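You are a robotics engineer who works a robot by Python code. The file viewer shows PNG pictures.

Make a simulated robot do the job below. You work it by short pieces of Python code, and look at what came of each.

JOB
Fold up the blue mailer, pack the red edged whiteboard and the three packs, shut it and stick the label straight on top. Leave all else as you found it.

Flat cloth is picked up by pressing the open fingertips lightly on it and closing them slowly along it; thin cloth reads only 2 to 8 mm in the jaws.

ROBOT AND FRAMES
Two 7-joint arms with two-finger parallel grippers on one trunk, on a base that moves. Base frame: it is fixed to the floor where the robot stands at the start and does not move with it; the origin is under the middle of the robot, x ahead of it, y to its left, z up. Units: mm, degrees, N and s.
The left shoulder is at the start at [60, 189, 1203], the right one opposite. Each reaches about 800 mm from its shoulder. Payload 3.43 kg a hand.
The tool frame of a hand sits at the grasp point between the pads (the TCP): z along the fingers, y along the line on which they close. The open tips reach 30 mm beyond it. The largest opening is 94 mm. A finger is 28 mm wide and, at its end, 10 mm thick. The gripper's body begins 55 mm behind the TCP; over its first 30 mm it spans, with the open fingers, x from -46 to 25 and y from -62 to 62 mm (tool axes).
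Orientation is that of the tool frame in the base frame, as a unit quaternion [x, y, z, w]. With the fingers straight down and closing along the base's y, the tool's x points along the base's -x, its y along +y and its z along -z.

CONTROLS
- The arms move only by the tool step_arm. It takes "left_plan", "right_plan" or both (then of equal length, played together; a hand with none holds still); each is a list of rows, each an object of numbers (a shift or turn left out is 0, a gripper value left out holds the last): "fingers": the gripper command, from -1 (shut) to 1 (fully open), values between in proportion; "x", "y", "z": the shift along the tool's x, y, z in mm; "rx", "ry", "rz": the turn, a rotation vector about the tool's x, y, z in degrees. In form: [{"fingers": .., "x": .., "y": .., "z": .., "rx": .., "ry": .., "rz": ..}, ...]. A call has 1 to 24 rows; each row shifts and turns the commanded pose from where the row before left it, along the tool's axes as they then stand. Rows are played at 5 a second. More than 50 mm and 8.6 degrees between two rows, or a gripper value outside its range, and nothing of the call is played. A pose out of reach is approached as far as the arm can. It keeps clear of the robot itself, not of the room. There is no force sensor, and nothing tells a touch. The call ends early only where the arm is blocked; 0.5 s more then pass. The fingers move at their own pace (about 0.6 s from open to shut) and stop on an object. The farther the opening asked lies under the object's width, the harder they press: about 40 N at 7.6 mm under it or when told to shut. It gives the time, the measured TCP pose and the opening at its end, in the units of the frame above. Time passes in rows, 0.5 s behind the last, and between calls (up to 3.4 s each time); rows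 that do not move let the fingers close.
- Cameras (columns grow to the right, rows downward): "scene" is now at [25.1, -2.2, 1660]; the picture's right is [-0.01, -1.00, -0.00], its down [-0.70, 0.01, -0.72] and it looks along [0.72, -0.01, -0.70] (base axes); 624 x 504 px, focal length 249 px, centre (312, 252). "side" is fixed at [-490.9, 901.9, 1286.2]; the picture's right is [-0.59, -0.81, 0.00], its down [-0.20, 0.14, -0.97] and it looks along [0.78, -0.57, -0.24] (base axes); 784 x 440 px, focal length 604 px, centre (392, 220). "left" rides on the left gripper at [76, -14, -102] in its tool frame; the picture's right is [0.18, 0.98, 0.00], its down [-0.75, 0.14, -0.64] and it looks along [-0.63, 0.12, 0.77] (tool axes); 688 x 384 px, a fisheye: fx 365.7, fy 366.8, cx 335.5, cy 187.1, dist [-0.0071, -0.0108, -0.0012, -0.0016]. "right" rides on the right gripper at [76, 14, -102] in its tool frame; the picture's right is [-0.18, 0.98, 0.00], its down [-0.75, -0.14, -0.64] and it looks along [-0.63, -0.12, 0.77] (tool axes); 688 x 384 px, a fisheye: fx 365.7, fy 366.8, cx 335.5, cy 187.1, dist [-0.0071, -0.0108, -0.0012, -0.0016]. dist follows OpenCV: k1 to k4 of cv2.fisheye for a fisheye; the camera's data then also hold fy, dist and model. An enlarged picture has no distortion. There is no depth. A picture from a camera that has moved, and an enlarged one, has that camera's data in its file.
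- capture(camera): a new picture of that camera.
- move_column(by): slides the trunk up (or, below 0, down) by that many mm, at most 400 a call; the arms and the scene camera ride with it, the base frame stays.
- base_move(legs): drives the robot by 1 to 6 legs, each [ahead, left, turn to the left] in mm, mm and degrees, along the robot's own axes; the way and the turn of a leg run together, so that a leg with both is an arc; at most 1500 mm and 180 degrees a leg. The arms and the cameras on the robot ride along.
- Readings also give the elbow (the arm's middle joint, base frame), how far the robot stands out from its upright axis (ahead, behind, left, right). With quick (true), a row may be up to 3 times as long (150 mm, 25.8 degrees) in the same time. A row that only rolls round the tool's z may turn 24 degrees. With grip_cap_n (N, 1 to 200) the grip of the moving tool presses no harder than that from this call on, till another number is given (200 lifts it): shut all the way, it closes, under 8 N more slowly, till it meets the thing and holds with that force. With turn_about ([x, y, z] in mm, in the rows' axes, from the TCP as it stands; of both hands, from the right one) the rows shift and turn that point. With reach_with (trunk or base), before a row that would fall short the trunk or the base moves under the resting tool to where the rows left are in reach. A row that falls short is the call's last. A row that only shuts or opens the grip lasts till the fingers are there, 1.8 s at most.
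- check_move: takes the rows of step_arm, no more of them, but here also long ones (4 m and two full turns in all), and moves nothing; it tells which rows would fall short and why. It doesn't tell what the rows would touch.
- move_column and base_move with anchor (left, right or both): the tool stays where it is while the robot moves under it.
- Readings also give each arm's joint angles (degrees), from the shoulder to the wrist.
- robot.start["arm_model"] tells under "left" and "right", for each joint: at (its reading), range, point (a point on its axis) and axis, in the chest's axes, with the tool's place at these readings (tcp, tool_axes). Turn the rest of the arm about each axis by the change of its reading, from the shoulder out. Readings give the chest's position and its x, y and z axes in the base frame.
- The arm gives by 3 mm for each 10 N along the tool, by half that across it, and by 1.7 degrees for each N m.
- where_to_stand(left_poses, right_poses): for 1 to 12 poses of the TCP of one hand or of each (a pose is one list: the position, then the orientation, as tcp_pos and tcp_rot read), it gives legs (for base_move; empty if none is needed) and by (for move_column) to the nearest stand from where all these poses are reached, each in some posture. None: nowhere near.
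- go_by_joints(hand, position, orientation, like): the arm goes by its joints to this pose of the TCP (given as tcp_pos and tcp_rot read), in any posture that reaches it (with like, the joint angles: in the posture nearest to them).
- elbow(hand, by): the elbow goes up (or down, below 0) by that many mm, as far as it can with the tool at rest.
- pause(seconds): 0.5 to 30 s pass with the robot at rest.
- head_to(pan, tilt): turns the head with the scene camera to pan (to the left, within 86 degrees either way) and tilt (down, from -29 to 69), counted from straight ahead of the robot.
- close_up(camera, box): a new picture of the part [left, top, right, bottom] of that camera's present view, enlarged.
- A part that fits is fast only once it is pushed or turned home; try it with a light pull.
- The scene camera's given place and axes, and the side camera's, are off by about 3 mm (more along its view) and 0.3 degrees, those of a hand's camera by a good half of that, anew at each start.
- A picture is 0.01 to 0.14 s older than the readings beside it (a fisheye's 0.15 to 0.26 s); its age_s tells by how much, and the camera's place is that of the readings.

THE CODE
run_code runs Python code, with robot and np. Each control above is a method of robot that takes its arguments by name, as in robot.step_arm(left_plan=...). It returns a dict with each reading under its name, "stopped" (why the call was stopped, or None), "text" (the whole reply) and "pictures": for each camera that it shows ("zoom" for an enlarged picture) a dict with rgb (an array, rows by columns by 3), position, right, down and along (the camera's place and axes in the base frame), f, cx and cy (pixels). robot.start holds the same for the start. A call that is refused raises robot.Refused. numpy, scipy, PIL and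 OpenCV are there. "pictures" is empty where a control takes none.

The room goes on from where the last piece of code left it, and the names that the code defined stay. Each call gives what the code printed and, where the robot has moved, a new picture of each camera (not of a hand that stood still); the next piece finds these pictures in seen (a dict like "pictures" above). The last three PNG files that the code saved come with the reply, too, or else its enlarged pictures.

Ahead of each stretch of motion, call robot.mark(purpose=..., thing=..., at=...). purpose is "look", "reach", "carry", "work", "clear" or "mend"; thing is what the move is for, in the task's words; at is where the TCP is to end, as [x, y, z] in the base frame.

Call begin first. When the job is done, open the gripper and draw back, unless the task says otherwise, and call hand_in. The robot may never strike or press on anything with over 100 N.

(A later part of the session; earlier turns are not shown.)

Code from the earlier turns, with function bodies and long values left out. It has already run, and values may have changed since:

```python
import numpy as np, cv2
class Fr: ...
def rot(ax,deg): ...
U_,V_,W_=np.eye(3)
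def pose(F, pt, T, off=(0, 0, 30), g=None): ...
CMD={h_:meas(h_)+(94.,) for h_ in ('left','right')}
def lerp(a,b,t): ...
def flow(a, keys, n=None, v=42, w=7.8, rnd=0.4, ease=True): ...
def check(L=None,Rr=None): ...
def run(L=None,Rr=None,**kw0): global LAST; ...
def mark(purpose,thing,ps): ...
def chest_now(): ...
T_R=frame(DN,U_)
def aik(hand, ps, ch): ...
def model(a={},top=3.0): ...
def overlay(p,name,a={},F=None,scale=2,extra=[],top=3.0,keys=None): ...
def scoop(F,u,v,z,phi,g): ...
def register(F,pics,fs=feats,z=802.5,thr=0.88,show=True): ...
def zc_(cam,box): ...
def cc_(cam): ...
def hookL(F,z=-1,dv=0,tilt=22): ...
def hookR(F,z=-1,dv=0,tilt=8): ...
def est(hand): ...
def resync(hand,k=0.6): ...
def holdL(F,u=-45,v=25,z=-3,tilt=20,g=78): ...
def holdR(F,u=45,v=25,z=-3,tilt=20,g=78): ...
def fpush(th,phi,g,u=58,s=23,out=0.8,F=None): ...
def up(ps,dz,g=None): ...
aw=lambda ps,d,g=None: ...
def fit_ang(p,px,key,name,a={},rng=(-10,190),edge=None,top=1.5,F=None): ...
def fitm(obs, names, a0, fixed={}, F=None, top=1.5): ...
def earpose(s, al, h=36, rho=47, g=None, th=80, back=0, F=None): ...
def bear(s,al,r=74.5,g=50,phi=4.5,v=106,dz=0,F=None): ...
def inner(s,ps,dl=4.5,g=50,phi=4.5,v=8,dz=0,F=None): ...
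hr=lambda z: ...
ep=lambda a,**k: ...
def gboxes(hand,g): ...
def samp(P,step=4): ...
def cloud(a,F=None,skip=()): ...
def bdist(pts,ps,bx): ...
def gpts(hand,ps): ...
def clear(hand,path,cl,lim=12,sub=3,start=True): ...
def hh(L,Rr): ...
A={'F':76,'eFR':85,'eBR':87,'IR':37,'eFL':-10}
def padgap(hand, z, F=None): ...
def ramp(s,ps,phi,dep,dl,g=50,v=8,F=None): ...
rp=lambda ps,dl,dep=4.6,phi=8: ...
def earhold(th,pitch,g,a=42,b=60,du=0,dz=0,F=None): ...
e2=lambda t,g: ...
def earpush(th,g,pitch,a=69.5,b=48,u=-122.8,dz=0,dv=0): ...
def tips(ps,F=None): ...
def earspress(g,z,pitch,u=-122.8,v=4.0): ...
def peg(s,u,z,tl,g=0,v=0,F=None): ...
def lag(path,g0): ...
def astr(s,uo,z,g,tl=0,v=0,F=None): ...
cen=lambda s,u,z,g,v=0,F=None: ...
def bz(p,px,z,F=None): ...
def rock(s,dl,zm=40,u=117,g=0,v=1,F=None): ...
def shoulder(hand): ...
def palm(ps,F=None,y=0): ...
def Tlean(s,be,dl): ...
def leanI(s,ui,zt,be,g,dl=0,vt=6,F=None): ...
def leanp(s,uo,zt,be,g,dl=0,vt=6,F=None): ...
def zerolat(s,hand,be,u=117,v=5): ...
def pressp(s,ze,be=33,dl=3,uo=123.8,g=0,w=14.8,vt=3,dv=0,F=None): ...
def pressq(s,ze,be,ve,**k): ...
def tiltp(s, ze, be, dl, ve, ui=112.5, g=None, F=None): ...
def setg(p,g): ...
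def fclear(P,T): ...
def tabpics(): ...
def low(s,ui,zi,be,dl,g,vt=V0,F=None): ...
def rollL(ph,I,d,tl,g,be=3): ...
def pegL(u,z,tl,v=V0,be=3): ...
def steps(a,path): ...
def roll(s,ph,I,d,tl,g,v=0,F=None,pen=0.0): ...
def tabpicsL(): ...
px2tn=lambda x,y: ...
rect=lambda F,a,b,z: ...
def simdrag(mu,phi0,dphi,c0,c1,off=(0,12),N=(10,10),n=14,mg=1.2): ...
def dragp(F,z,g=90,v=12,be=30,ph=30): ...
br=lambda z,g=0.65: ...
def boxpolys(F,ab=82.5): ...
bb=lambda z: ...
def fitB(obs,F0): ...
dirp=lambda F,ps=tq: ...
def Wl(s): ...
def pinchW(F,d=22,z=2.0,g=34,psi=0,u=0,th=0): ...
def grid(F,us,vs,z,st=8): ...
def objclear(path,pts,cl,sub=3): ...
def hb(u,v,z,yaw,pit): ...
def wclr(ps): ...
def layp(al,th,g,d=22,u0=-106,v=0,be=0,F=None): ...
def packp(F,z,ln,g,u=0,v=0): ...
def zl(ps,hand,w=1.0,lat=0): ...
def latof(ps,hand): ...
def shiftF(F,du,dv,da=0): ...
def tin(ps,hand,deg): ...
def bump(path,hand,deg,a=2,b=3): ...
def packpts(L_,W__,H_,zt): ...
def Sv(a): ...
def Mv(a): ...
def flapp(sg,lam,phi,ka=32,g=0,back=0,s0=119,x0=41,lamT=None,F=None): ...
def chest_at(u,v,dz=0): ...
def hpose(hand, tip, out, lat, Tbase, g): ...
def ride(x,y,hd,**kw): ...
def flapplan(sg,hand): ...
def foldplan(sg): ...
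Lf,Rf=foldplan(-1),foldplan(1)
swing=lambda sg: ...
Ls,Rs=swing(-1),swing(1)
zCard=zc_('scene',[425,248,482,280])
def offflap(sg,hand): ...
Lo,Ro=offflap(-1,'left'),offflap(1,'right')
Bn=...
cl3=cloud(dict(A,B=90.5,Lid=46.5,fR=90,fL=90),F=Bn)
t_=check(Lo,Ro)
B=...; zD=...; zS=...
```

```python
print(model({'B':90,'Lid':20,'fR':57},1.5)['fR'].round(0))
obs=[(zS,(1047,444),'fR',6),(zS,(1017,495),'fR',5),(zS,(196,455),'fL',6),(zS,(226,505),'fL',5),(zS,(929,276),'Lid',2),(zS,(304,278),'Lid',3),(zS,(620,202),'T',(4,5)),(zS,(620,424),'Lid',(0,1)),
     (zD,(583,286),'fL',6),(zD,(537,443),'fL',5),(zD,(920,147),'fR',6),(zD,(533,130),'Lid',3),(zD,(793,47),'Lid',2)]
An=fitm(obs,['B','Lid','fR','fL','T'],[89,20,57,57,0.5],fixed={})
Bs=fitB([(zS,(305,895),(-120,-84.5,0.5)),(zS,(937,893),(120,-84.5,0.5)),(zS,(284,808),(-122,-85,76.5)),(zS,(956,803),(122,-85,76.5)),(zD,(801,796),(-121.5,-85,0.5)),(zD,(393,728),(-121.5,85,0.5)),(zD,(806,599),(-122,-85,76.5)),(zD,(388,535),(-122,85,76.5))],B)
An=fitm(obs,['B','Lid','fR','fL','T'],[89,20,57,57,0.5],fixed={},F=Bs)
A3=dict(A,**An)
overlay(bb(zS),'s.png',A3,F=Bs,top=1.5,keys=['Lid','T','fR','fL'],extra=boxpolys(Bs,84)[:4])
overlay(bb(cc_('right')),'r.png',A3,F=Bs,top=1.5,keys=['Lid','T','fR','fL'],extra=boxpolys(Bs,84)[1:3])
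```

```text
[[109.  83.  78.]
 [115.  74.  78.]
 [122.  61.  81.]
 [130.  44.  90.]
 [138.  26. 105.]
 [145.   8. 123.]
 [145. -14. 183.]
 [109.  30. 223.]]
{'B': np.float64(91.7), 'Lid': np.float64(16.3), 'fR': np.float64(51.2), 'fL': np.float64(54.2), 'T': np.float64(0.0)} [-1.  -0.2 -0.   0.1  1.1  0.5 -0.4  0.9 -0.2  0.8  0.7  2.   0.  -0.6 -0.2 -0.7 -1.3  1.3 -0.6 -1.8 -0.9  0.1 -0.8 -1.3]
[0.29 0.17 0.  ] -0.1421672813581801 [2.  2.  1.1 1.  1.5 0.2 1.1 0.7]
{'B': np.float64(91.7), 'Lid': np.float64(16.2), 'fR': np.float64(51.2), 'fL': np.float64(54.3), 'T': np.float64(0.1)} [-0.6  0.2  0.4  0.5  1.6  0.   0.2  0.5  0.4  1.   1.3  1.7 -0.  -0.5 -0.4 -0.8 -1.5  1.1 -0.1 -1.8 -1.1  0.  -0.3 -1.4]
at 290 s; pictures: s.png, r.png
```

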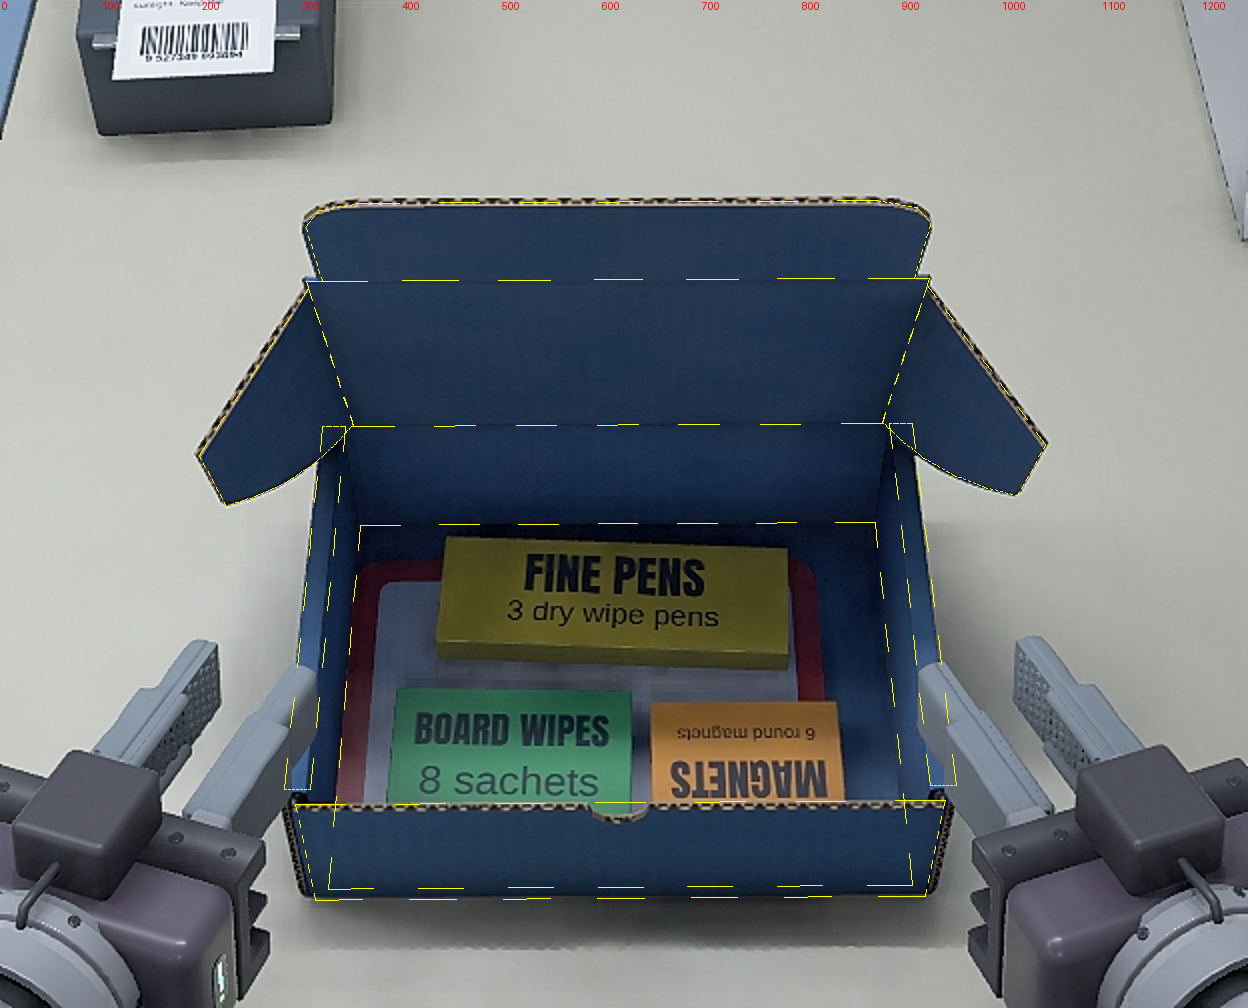

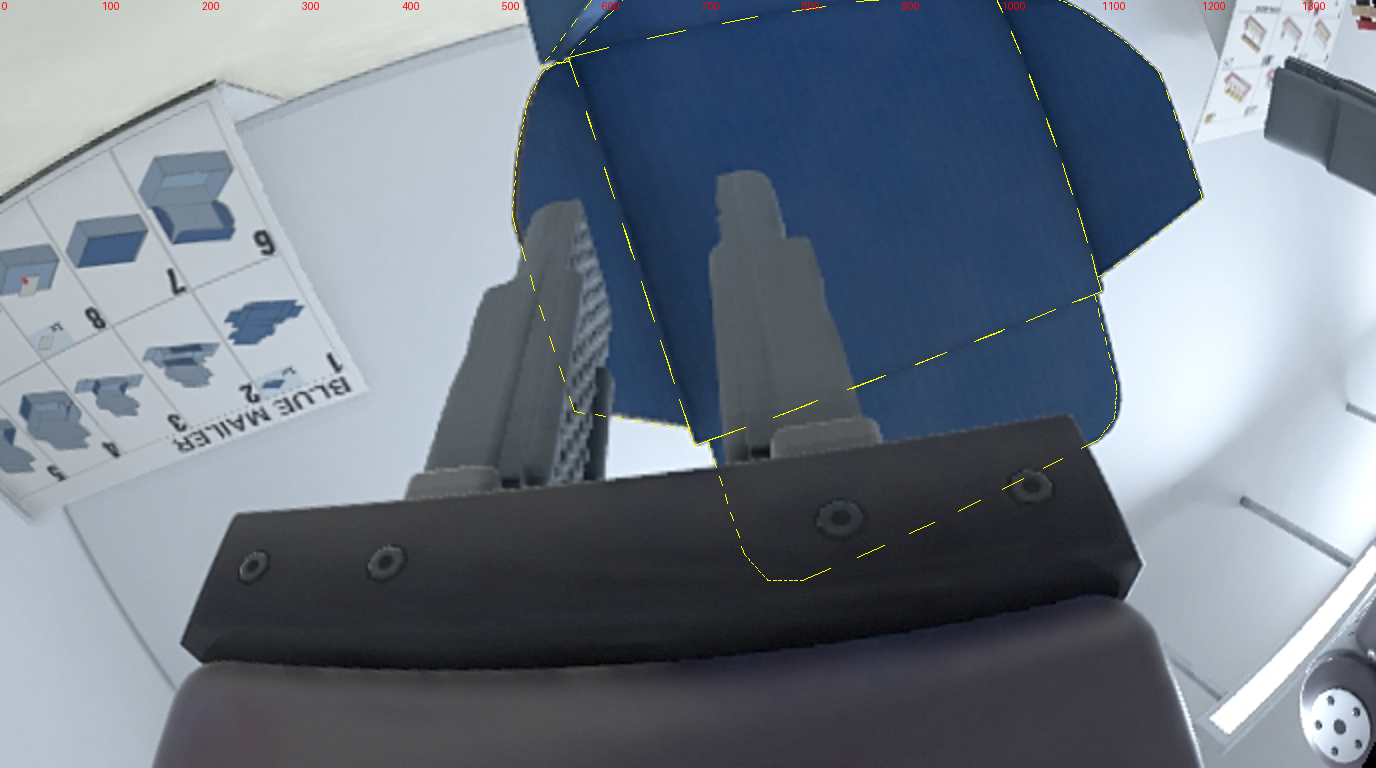

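```python
B=Bs;A.update(An);HV,HZ2=81.5,76.4
KV=62
def vsq(sg,lam,xc,mp,mb=-1.5,s=108,ka=None,g=None,F=None):
    k_=np.radians(ka or KV);S,M=Sv(lam),Mv(lam);d=sg*U_
    z=-np.cos(k_)*S-np.sin(k_)*d;x=np.cos(k_)*d-np.sin(k_)*S
    P=np.array([sg*110,HV,HZ2])+s*S+(xc+13*np.cos(k_))*d+(mp+mb)/2*M
    return pose(F or B,P,np.stack([x,np.cross(z,x),z],1),off=(0,0,30),g=(mp-mb) if g is None else g)
def arcpt(ph,rho=38): p_=np.radians(ph);return rho*np.cos(p_)+1.5*np.sin(p_),rho*np.sin(p_)-1.5*np.cos(p_)
def vplan(sg,hand):
    c=CMD[hand];pre=vsq(sg,15,56,38,-6)
    mid=lerp(c,pre,0.55);tip=B.p(sg*196,-12,165);mid=(tip-30*mid[1][:,2],mid[1],40)
    app=flow(c,[mid,pre],v=36,w=8.0,n=11)
    sq=[vsq(sg,15,xc,38,mb) for xc,mb in [(46,-5),(34,-4),(22,-3),(11,-2),(1.5,-1.5)]]
    for ph,dg in [(105,0),(120,-0.5),(135,-1),(148,-1.5),(158,-2),(163,-2)]:
        xc,mp=arcpt(ph);p=vsq(sg,15,xc,mp);sq.append(setg(p,p[2]+dg))
    xc,mp=arcpt(163);gq=sq[-1][2]
    sw=[vsq(sg,l,xc,mp,g=gq) for l in (15,19,26,34,42,49,54,56)]
    return app,lag(sq,44),sw
La,Lq,Lw=vplan(-1,'left');Ra,Rq,Rw=vplan(1,'right')
cl=cloud(A);print(steps(CMD['right'],Ra+Rq+Rw),[round(p[2],1) for p in Rq+Rw[:1]]);clear('right',Ra,cl,lim=20);clear('left',La,cl,lim=20)
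clear('right',Rq[-2:],cloud(dict(A,Lid=13.3,fR=163)),start=False);clear('right',Rw[-2:],cloud(dict(A,Lid=54.3,fR=163)),start=False)
check(La+Lq+Lw,Ra+Rq+Rw);ch=chest_now()
for p in Ra[2::4]+Rq[-1:]+Rw[-1:]:
    s=aik('right',p,ch);s=s[s[:,5]<0];print(len(s),s[0].round(0),s[len(s)//2].round(0),s[-1].round(0))
```

```text
[(12, 4.0), (21, 7.4), (21, 7.4), (21, 7.4), (20, 7.4), (16, 7.4), (14, 7.4), (15, 7.4), (15, 7.4), (15, 7.4), (7, 3.3), (10, 0.0), (12, 0.0), (12, 0.0), (11, 0.0), (10, 0.0), (10, 0.0), (9, 0.0), (9, 0.0), (6, 0.0), (4, 0.0), (2, 0.0), (0, 0.0), (9, 4.0), (15, 7.0), (17, 8.0), (17, 8.0), (15, 7.0), (11, 5.0), (4, 2.0)] [44, 43, 42, 41, 40, 39.5, np.float64(38.6), np.float64(34.7), np.float64(28.4), np.float64(21.4), np.float64(15.1), np.float64(12.0)]
right near: {('tip+', 'fR'): (14.7, 9)}
left near: {('tip-', 'fL'): (17.7, 9)}
right near: {('tip-', 'Lid'): (0.8, 0), ('fin-', 'Lid'): (0.8, 0), ('tip+', 'fR'): (0.8, 0), ('tip-', 'fR'): (0.8, 0), ('fin+', 'fR'): (7.5, 0), ('fin-', 'fR'): (0.8, 0), ('tip+', 'Lid'): (11.3, 0), ('fin+', 'Lid'): (11.3, 0)}
right near: {('tip+', 'Lid'): (6.8, 0), ('tip-', 'Lid'): (-0.8, 0), ('fin+', 'Lid'): (6.6, 0), ('fin-', 'Lid'): (-0.8, 0), ('tip+', 'fR'): (-2.7, 0), ('tip-', 'fR'): (-0.8, 0), ('fin+', 'fR'): (3.3, 0), ('fin-', 'fR'): (-0.8, 0)}
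CHECK: every row is in reach
14 [ 24.  12.  91.  69. -62. -68.   6.] [ 24.  33.  58.  95. -58. -75.  -7.] [ 24.  62.  10. 126. -56. -81. -17.]
15 [  29.   27.   94.   18. -105.  -74.   33.] [  29.   34.   64.   54. -100.  -71.   19.] [ 29.  61.   5. 100. -95. -69.   4.]
11 [  23.   53.   62.    7. -121.  -87.   38.] [  23.   53.   45.   34. -120.  -82.   29.] [  23.   69.    3.   71. -118.  -78.   20.]
12 [  12.   46.   70.    8. -115.  -79.   40.] [  12.   48.   48.   40. -112.  -74.   29.] [  12.   65.    3.   77. -109.  -70.   19.]
15 [ 17.  35.  93.  20. -92. -73. -26.] [ 17.  42.  64.  56. -88. -73. -41.] [ 17.  72.   1. 103. -84. -74. -55.]
at 290 s; pictures: scene, side
```

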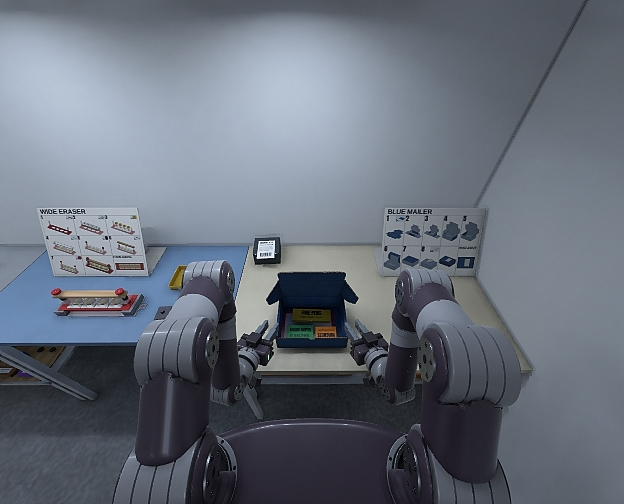

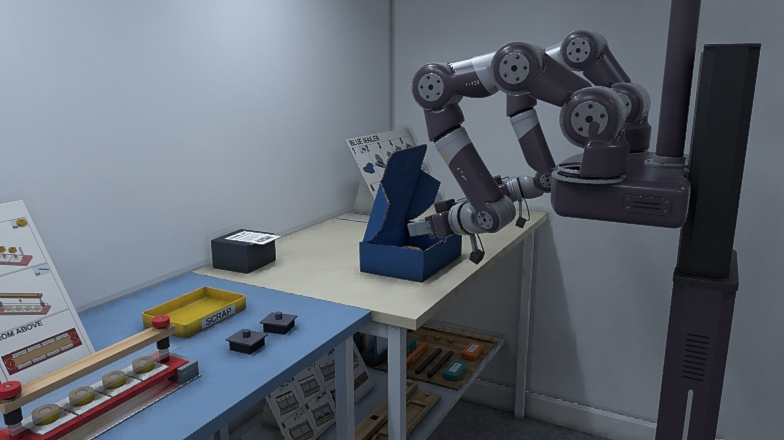

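```python
mark('mend','side flaps of the mailer lid: fold them in again',Rw[0])
run(La+Lq+Lw[:1],Ra+Rq+Rw[:1])
A3=dict(A,Lid=13.3,fR=163,fL=163)
zS=zc_('scene',[255,250,370,360]);zD=zc_('side',[340,130,490,295])
overlay(bb(zS),'s.png',A3,top=1.5,keys=['Lid','T','fR','fL'],extra=boxpolys(B,84)[:4])
overlay(bb(zD),'d.png',A3,top=1.5,keys=['Lid','T','fR','fL'],extra=boxpolys(B,84))
```

```text
left tip(box) [-90.19  50.2  180.56] err [-9.97  1.62  1.21] rot err [ 0.08 -0.13  0.74] grip 10.7 q [12.6, 65.2, 1.8, 80.0, -108.4, -69.7, 18.3]
right tip(box) [ 92.08  49.52 182.26] err [11.93  1.01  2.81] rot err [ 0.45  0.3  -0.4 ] grip 12.0 q [13.7, 56.9, 20.9, 65.8, -110.5, -71.9, 20.9]
t 294.5 chest [205.4, -226.3, 1198.7]
at 294 s; pictures: scene, right, left, side, s.png, d.png
```

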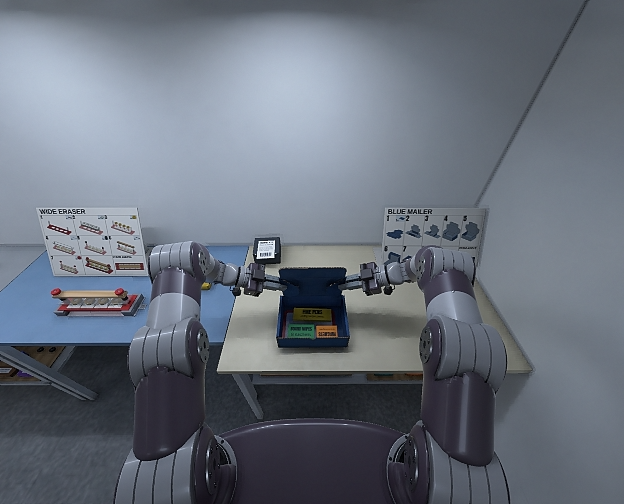

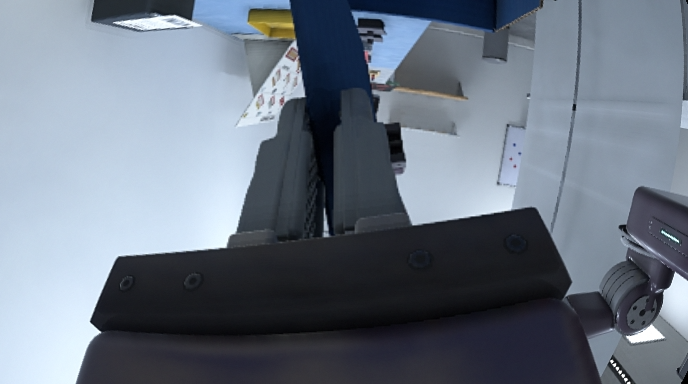

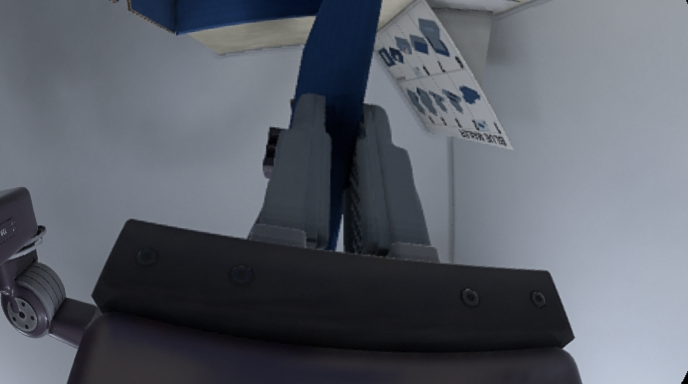

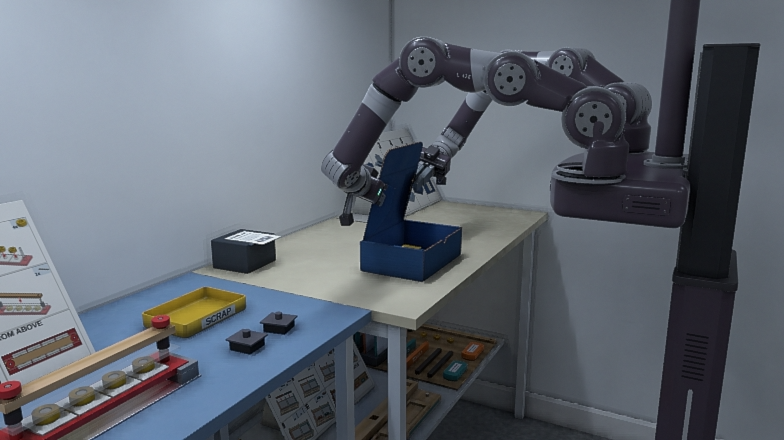

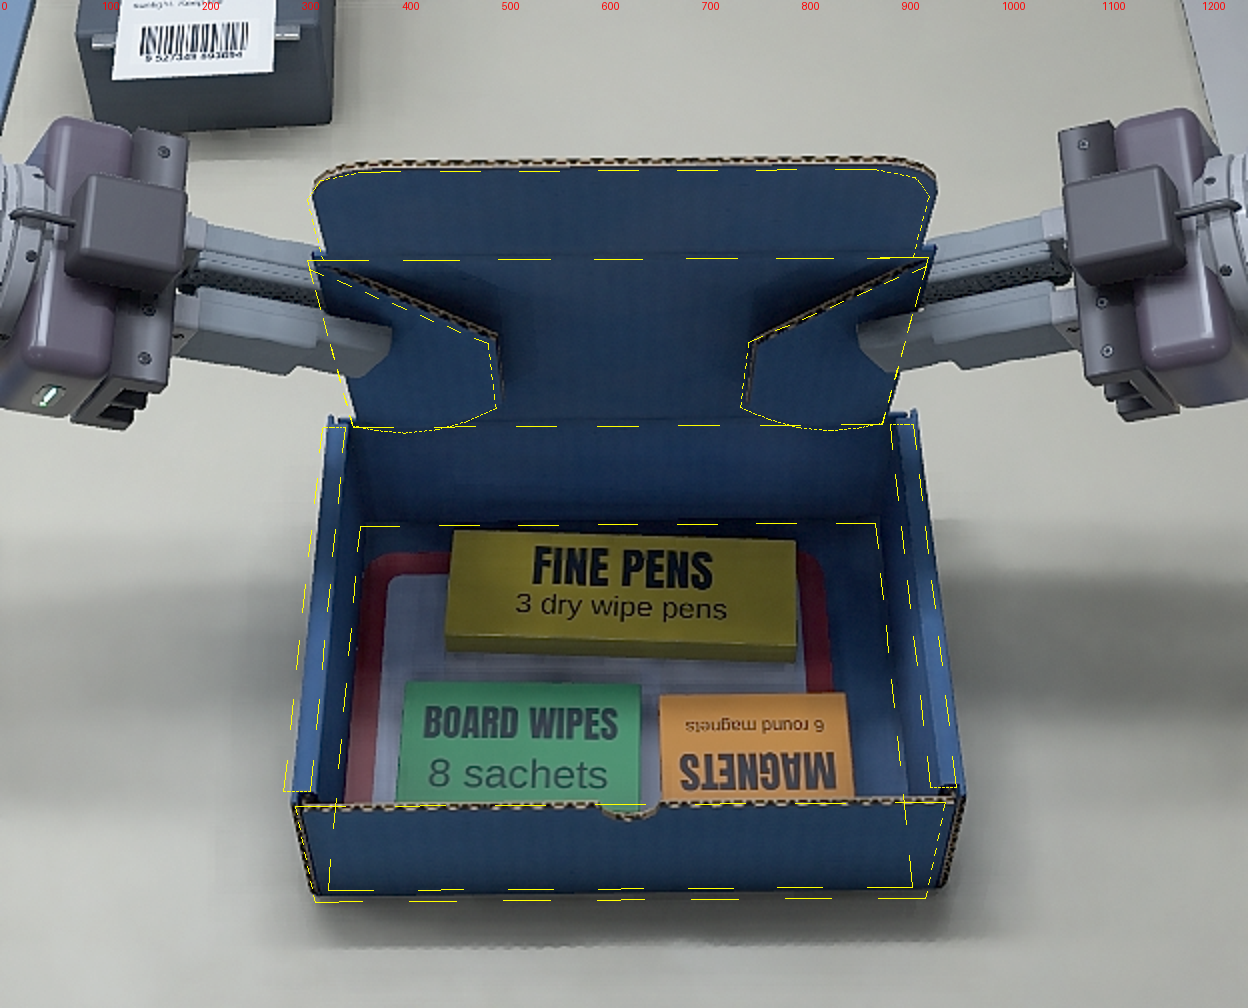

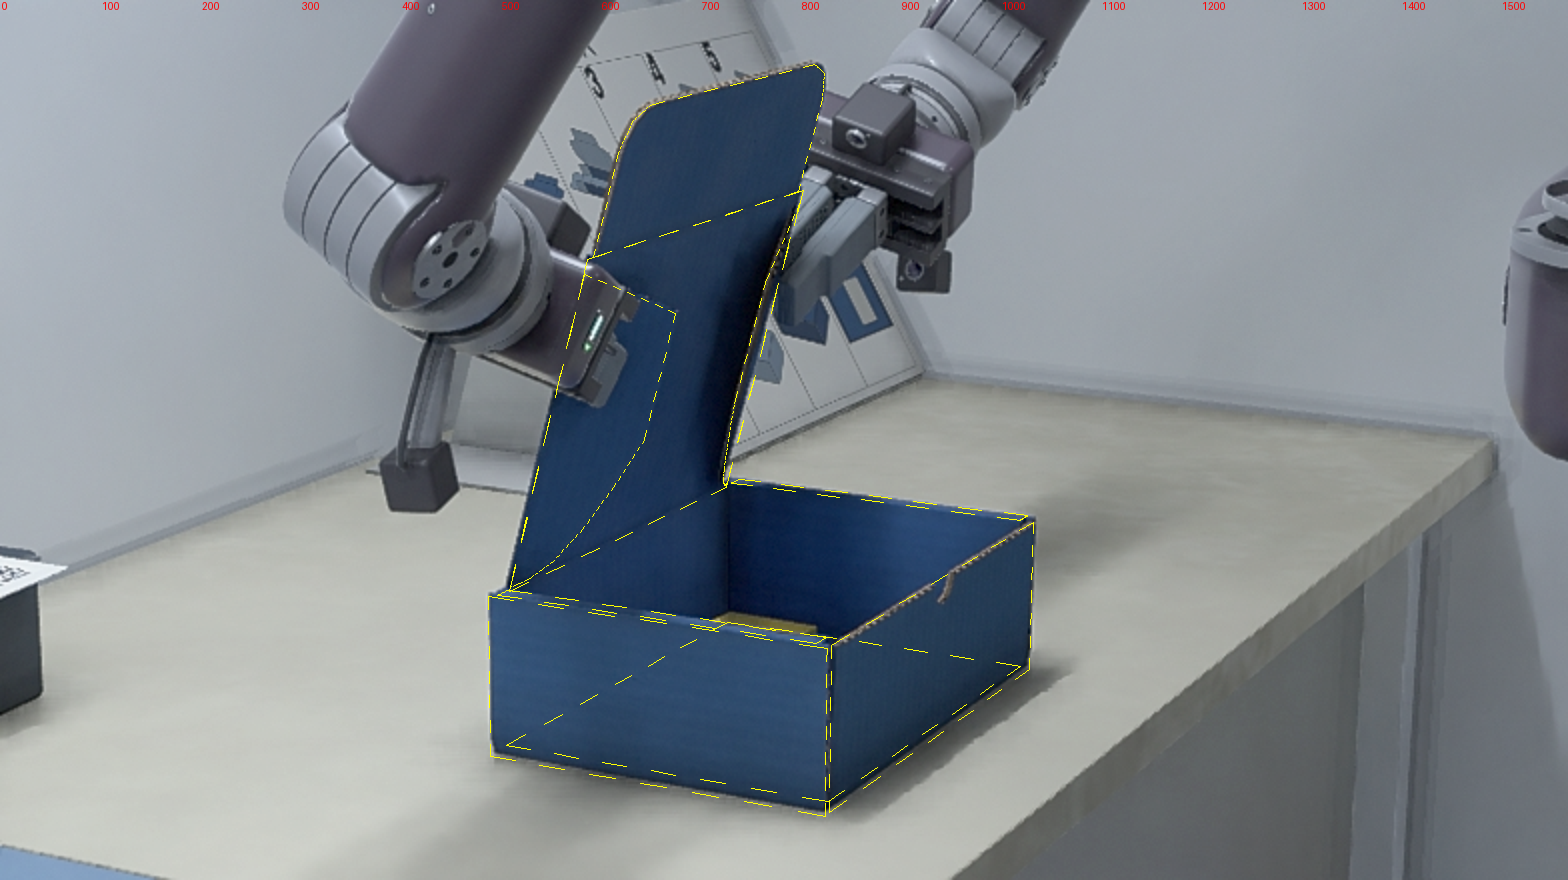

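```python
B=shiftF(B,2.5,1.0)
xcL,xcR=-24.0,-26.0
lams=(15,15,19,26,34,42,49,54,56)
Lw=[vsq(-1,l,xcL,11.5,g=12) for l in lams];Rw=[vsq(1,l,xcR,11.5,g=12) for l in lams]
Lw[0]=lerp(CMD['left'],Lw[1],0.6);Rw[0]=lerp(CMD['right'],Rw[1],0.6)
t_=check(Lw,Rw)
if 'every row is in reach' in t_:
    mark('work','lid of the blue mailer: bring it forward',Rw[-1])
    run(Lw,Rw)
    A3=dict(A,Lid=54.3,fR=163,fL=163)
    zS=zc_('scene',[255,250,370,360]);zD=zc_('side',[350,160,490,295])
    overlay(bb(zS),'s.png',A3,top=1.5,keys=['Lid','T','fR','fL'],extra=boxpolys(B,84)[:4])
    overlay(bb(zD),'d.png',A3,top=1.5,keys=['Lid','T','fR','fL'],extra=boxpolys(B,84))
```

```text
CHECK: every row is in reach
left tip(box) [-90.44  -9.62 132.71] err [1.69 1.18 0.08] rot err [0.04 0.05 0.06] grip 12.3 q [16.4, 62.5, 19.3, 92.2, -84.1, -74.1, -53.3]
right tip(box) [ 90.26  -9.83 132.73] err [0.12 1.03 0.28] rot err [-0.18 -0.34  0.02] grip 11.9 q [18.2, 51.0, 42.9, 74.1, -87.8, -73.6, -46.9]
t 296.6 chest [204.6, -227.0, 1200.1]
at 297 s; pictures: scene, right, left, side, s.png, d.png
```

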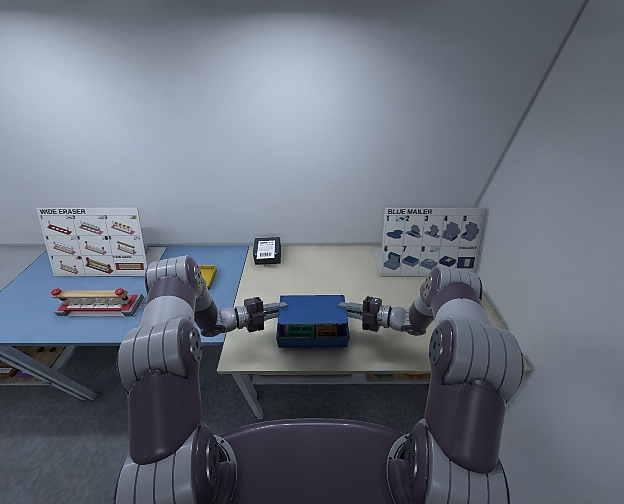

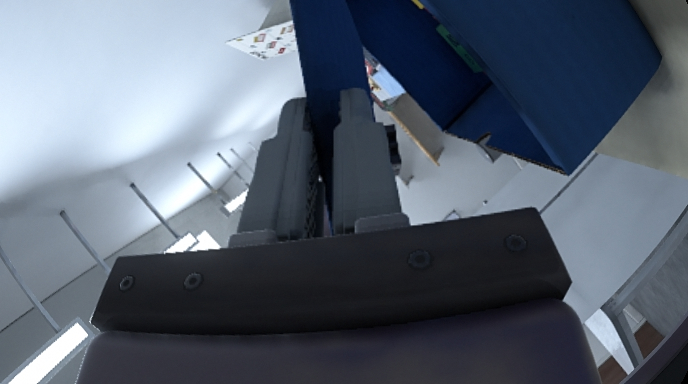

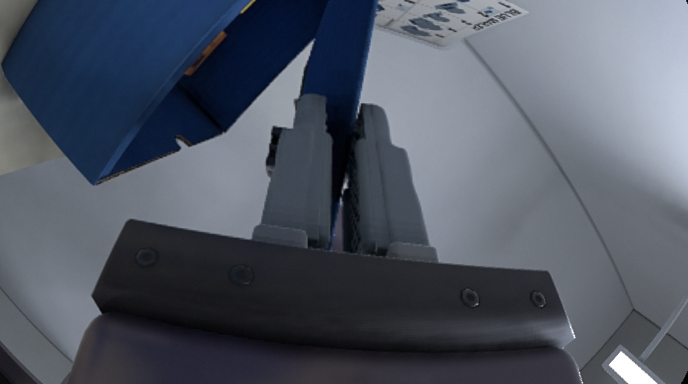

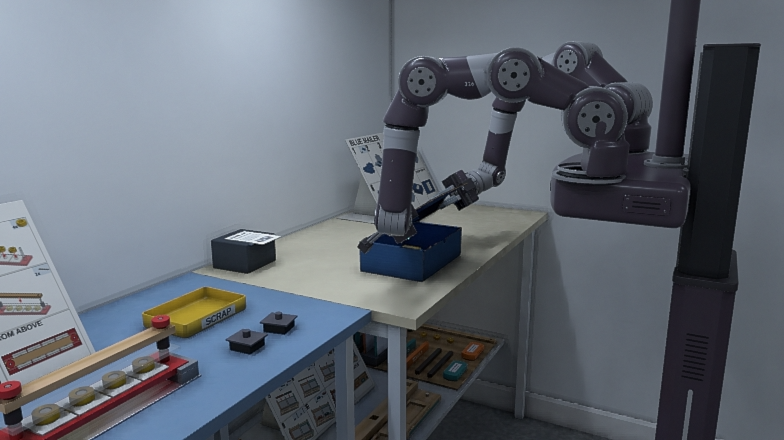

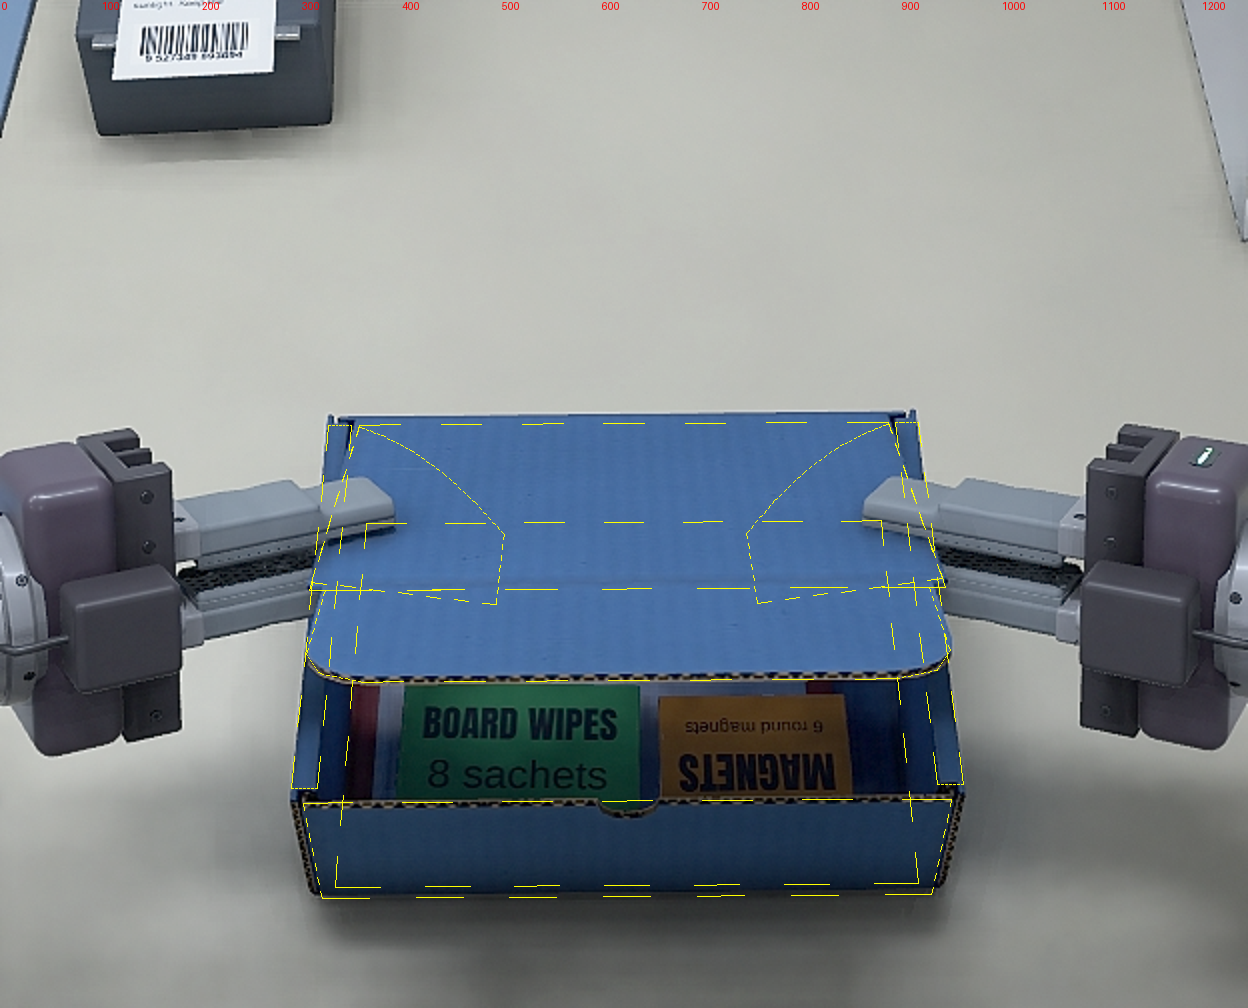

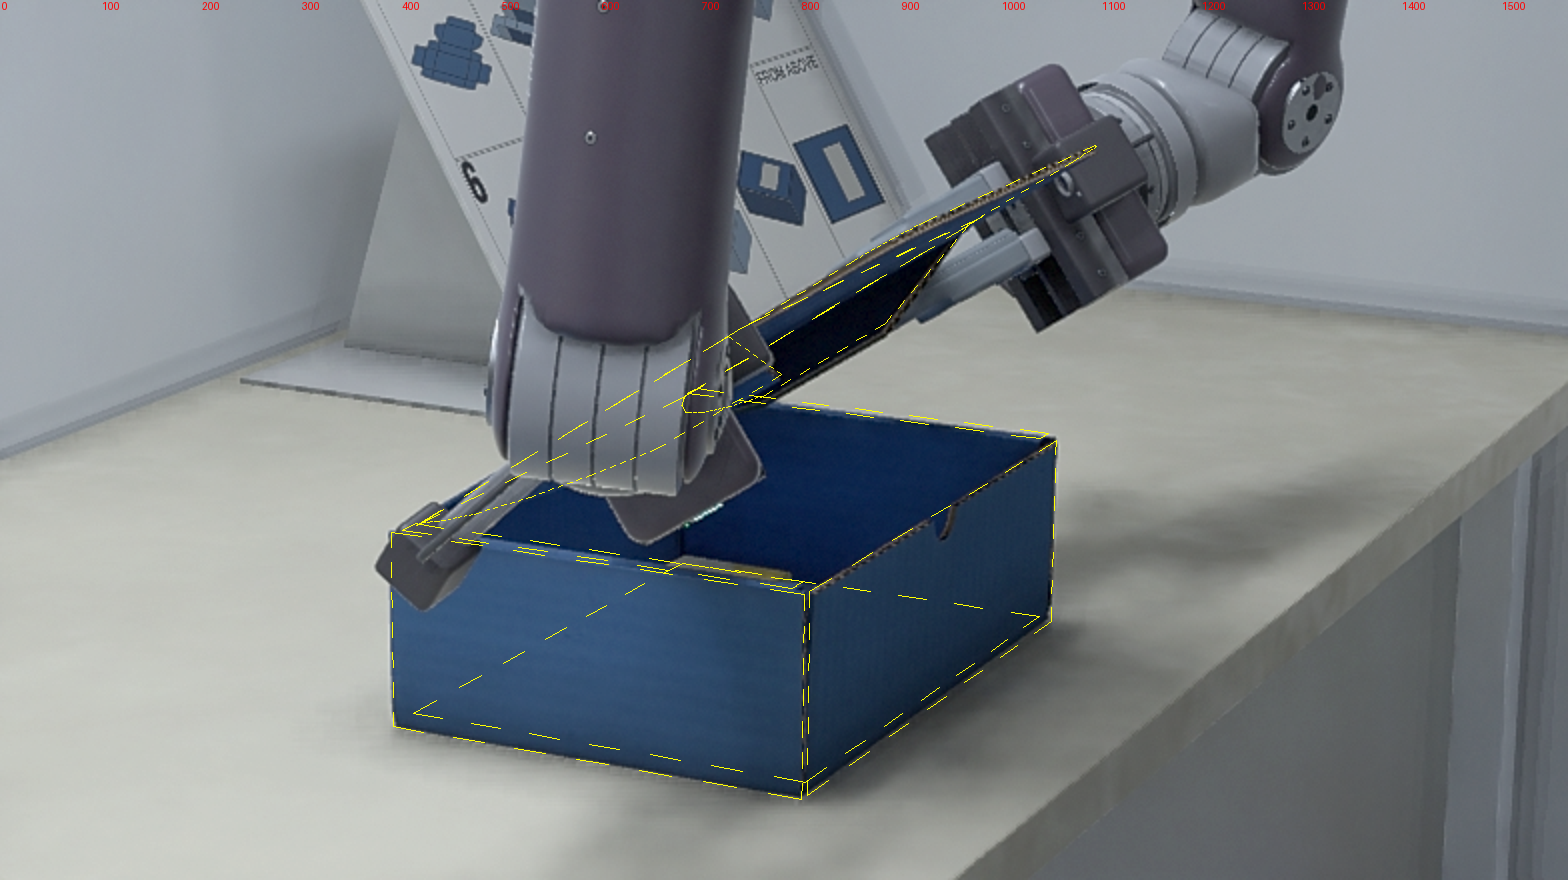

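```python
DL=28;UT=-32
def Tt(be): return rot(U_,be)@rot(V_,DL)@T_R
def fe(be): b=np.radians(be);return np.array([0,np.sin(b),-np.cos(b)]),np.array([0,np.cos(b),np.sin(b)])
def tuckp(lam,th,be,l,g,gap=0,hv=None):
    C=np.array([UT,hv or HV,HZ2])+163*Sv(lam);S=Sv(lam+th);no=-Mv(lam+th);f,e=fe(be)
    h=max(r-(c@no) for c,r in((-1.8*f-1*e,1),(-4.8*f-6*e,4)))
    return pose(B,C+l*S+(1.5+h+gap)*no,Tt(be),off=(13,g/2,30),g=g)
def farclr(ps,lam,hv=None):
    P=B.inv(ps[0]+ps[1]@np.array([13,-ps[2]/2,30]))-np.array([0,hv or HV,HZ2]);return round(float(-P@Mv(lam)-1.5+0.8),1),round(float(P@Sv(lam)),1)
LM=56
for th,l,g in[(0,54,70),(50,51,70),(80,50,70),(95,50,70),(100,50,70),(58,38,50),(107,36,42),(107,36,44),(107,36,46)]: print(th,l,g,farclr(tuckp(LM,th,18,l,g),LM))
rel=[]
for ph,rho,mb,ds in[(150,28,-3.5,0),(132,30,-5,1),(112,32,-6,2),(92,33,-6,4)]:
    xc,mp=arcpt(ph,rho);rel.append(vsq(1,LM,xc,mp,mb,s=108+ds))
rel.append(vsq(1,LM,14,33,-7,s=116))
pre=tuckp(LM,0,18,54,70,gap=14)
k1=vsq(1,LM,45,30,-12,s=135);k1=(k1[0],lerp(k1,pre,0.12)[1],44)
k2=lerp(k1,pre,0.55);tip=B.p(135,-75,238);k2=(tip-30*k2[1][:,2],k2[1],58)
k3=aw(pre,(25,0,18))
over=flow(rel[-1],[k1,k2,k3,pre],v=38,w=8.0)
path=lag(rel+over,12)
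cl=cloud(dict(A,Lid=LM-1.7,fR=90,fL=163));print(steps(CMD['right'],path));clear('right',over,cl,lim=18,start=False);clear('right',rel,{k:cl[k] for k in('SR','IR','T')},lim=18)
fold1=[tuckp(LM,th,18,l,70,gap=gp_) for th,l,gp_ in[(0,54,4),(7,54,0),(20,53,0),(35,52,0),(50,51,0),(65,50,0),(78,50,0),(89,50,0),(96,50,0),(98,50,0)]]
hh(None,over+fold1);check(None,path+fold1)
for p in over[1::3]+fold1[::3]:
    s=aik('right',p,ch);s=s[s[:,5]<0];print(len(s),s[0].round(0),s[len(s)//2].round(0),s[-1].round(0))
```

```text
0 54 70 (61.7, 173.9)
50 51 70 (16.0, 153.4)
80 50 70 (5.3, 129.0)
95 50 70 (4.6, 116.0)
100 50 70 (5.1, 111.8)
58 38 50 (6.8, 152.9)
107 36 42 (-2.2, 127.2)
107 36 44 (-0.6, 126.0)
107 36 46 (0.9, 124.8)
[(3, 0.0), (6, 0.0), (9, 0.0), (11, 0.0), (14, 0.0), (20, 3.4), (31, 7.5), (37, 7.7), (36, 7.8), (36, 7.2), (37, 4.9), (37, 4.6), (37, 4.6), (36, 2.9), (17, 0.0)]
right near: {('tip+', 'T'): (12.2, 8)}
right near: {}
hand-hand min 31 at 19
CHECK: every row is in reach
15 [  28.   17.   92.   39. -104.  -70.  -20.] [ 28.  31.  58.  73. -99. -68. -35.] [ 28.  74. -25. 125. -94. -66. -48.]
12 [  14.  -16.   81.   78. -110.  -49.    8.] [ 14.   3.  50. 101. -99. -46.  -8.] [ 14.  31.   3. 130. -89. -45. -22.]
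10 [ -10.  -15.   75.   74. -126.  -33.   51.] [ -10.    2.   47.   96. -112.  -28.   34.] [-10.  23.   9. 120. -96. -26.  17.]
13 [ -19.  -15.   88.   58. -137.  -31.   71.] [ -19.    1.   57.   84. -119.  -24.   50.] [-19.  32.   1. 121. -90. -21.  19.]
14 [ -20.  -14.   92.   58. -129.  -27.   62.] [ -20.    5.   58.   87. -100.  -21.   30.] [-20.  35.   4. 122. -68. -22.  -3.]
13 [ -19.   -3.   91.   53. -122.  -25.   54.] [-19.  11.  61.  79. -95. -21.  24.] [-19.  38.  13. 113. -65. -23.  -8.]
14 [ -18.    0.   93.   45. -126.  -26.   57.] [-18.  16.  59.  77. -95. -21.  24.] [-18.  45.   5. 114. -66. -23.  -7.]
at 297 s; pictures: scene, side
```

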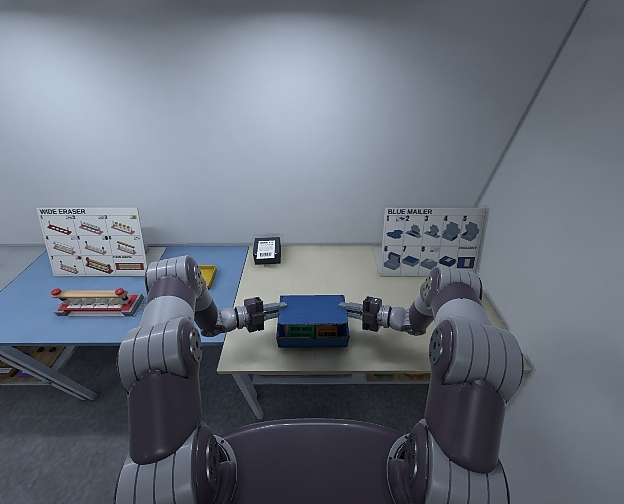

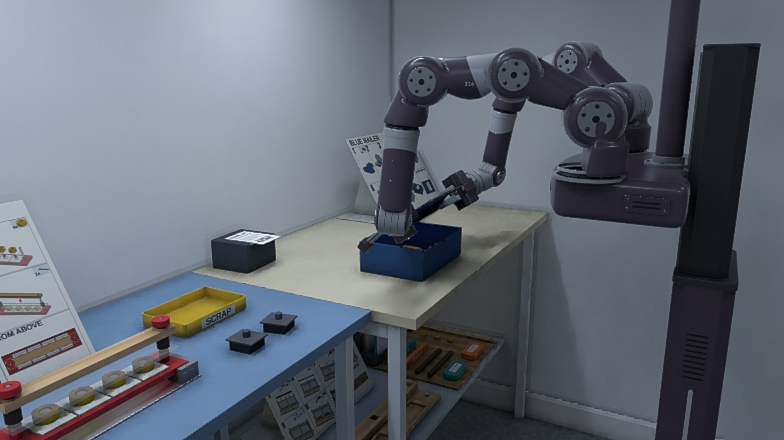

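```python
mark('reach','front tuck of the mailer lid',pre)
run(None,path)
resync('right')
A3=dict(A,Lid=LM-1.7,fR=90,fL=163)
zS=zc_('scene',[255,250,370,360]);zD=zc_('side',[350,160,490,295])
overlay(bb(cc_('right')),'r.png',A3,top=1.5,keys=['Lid','T'],extra=boxpolys(B,84)[1:4])
overlay(bb(zD),'d.png',A3,top=1.5,keys=['Lid','T','fR','fL'],extra=boxpolys(B,84))
overlay(bb(cc_('left'),),'l.png',A3,top=1.5,keys=['Lid','T','fR'],extra=boxpolys(B,84)[1:4])
```

```text
left tip(box) [-90.14  -9.01 132.73] err [1.99 1.81 0.18] rot err [0.04 0.21 0.01] grip 12.3 q [16.2, 62.6, 19.3, 92.2, -83.9, -73.9, -53.3]
right tip(box) [-44.52 -53.46 232.12] err [-1.1   1.51  0.11] rot err [ 0.28 -0.13 -0.05] grip 70.3 q [-19.2, 20.3, 20.6, 108.7, -100.1, -20.9, 30.3]
t 300.4 chest [202.5, -227.3, 1200.2]
right read-cmd [-1.1   1.51  0.11] cam-cmd [0.1  0.02 0.23]
at 300 s; pictures: scene, right, side, r.png, d.png, l.png
```

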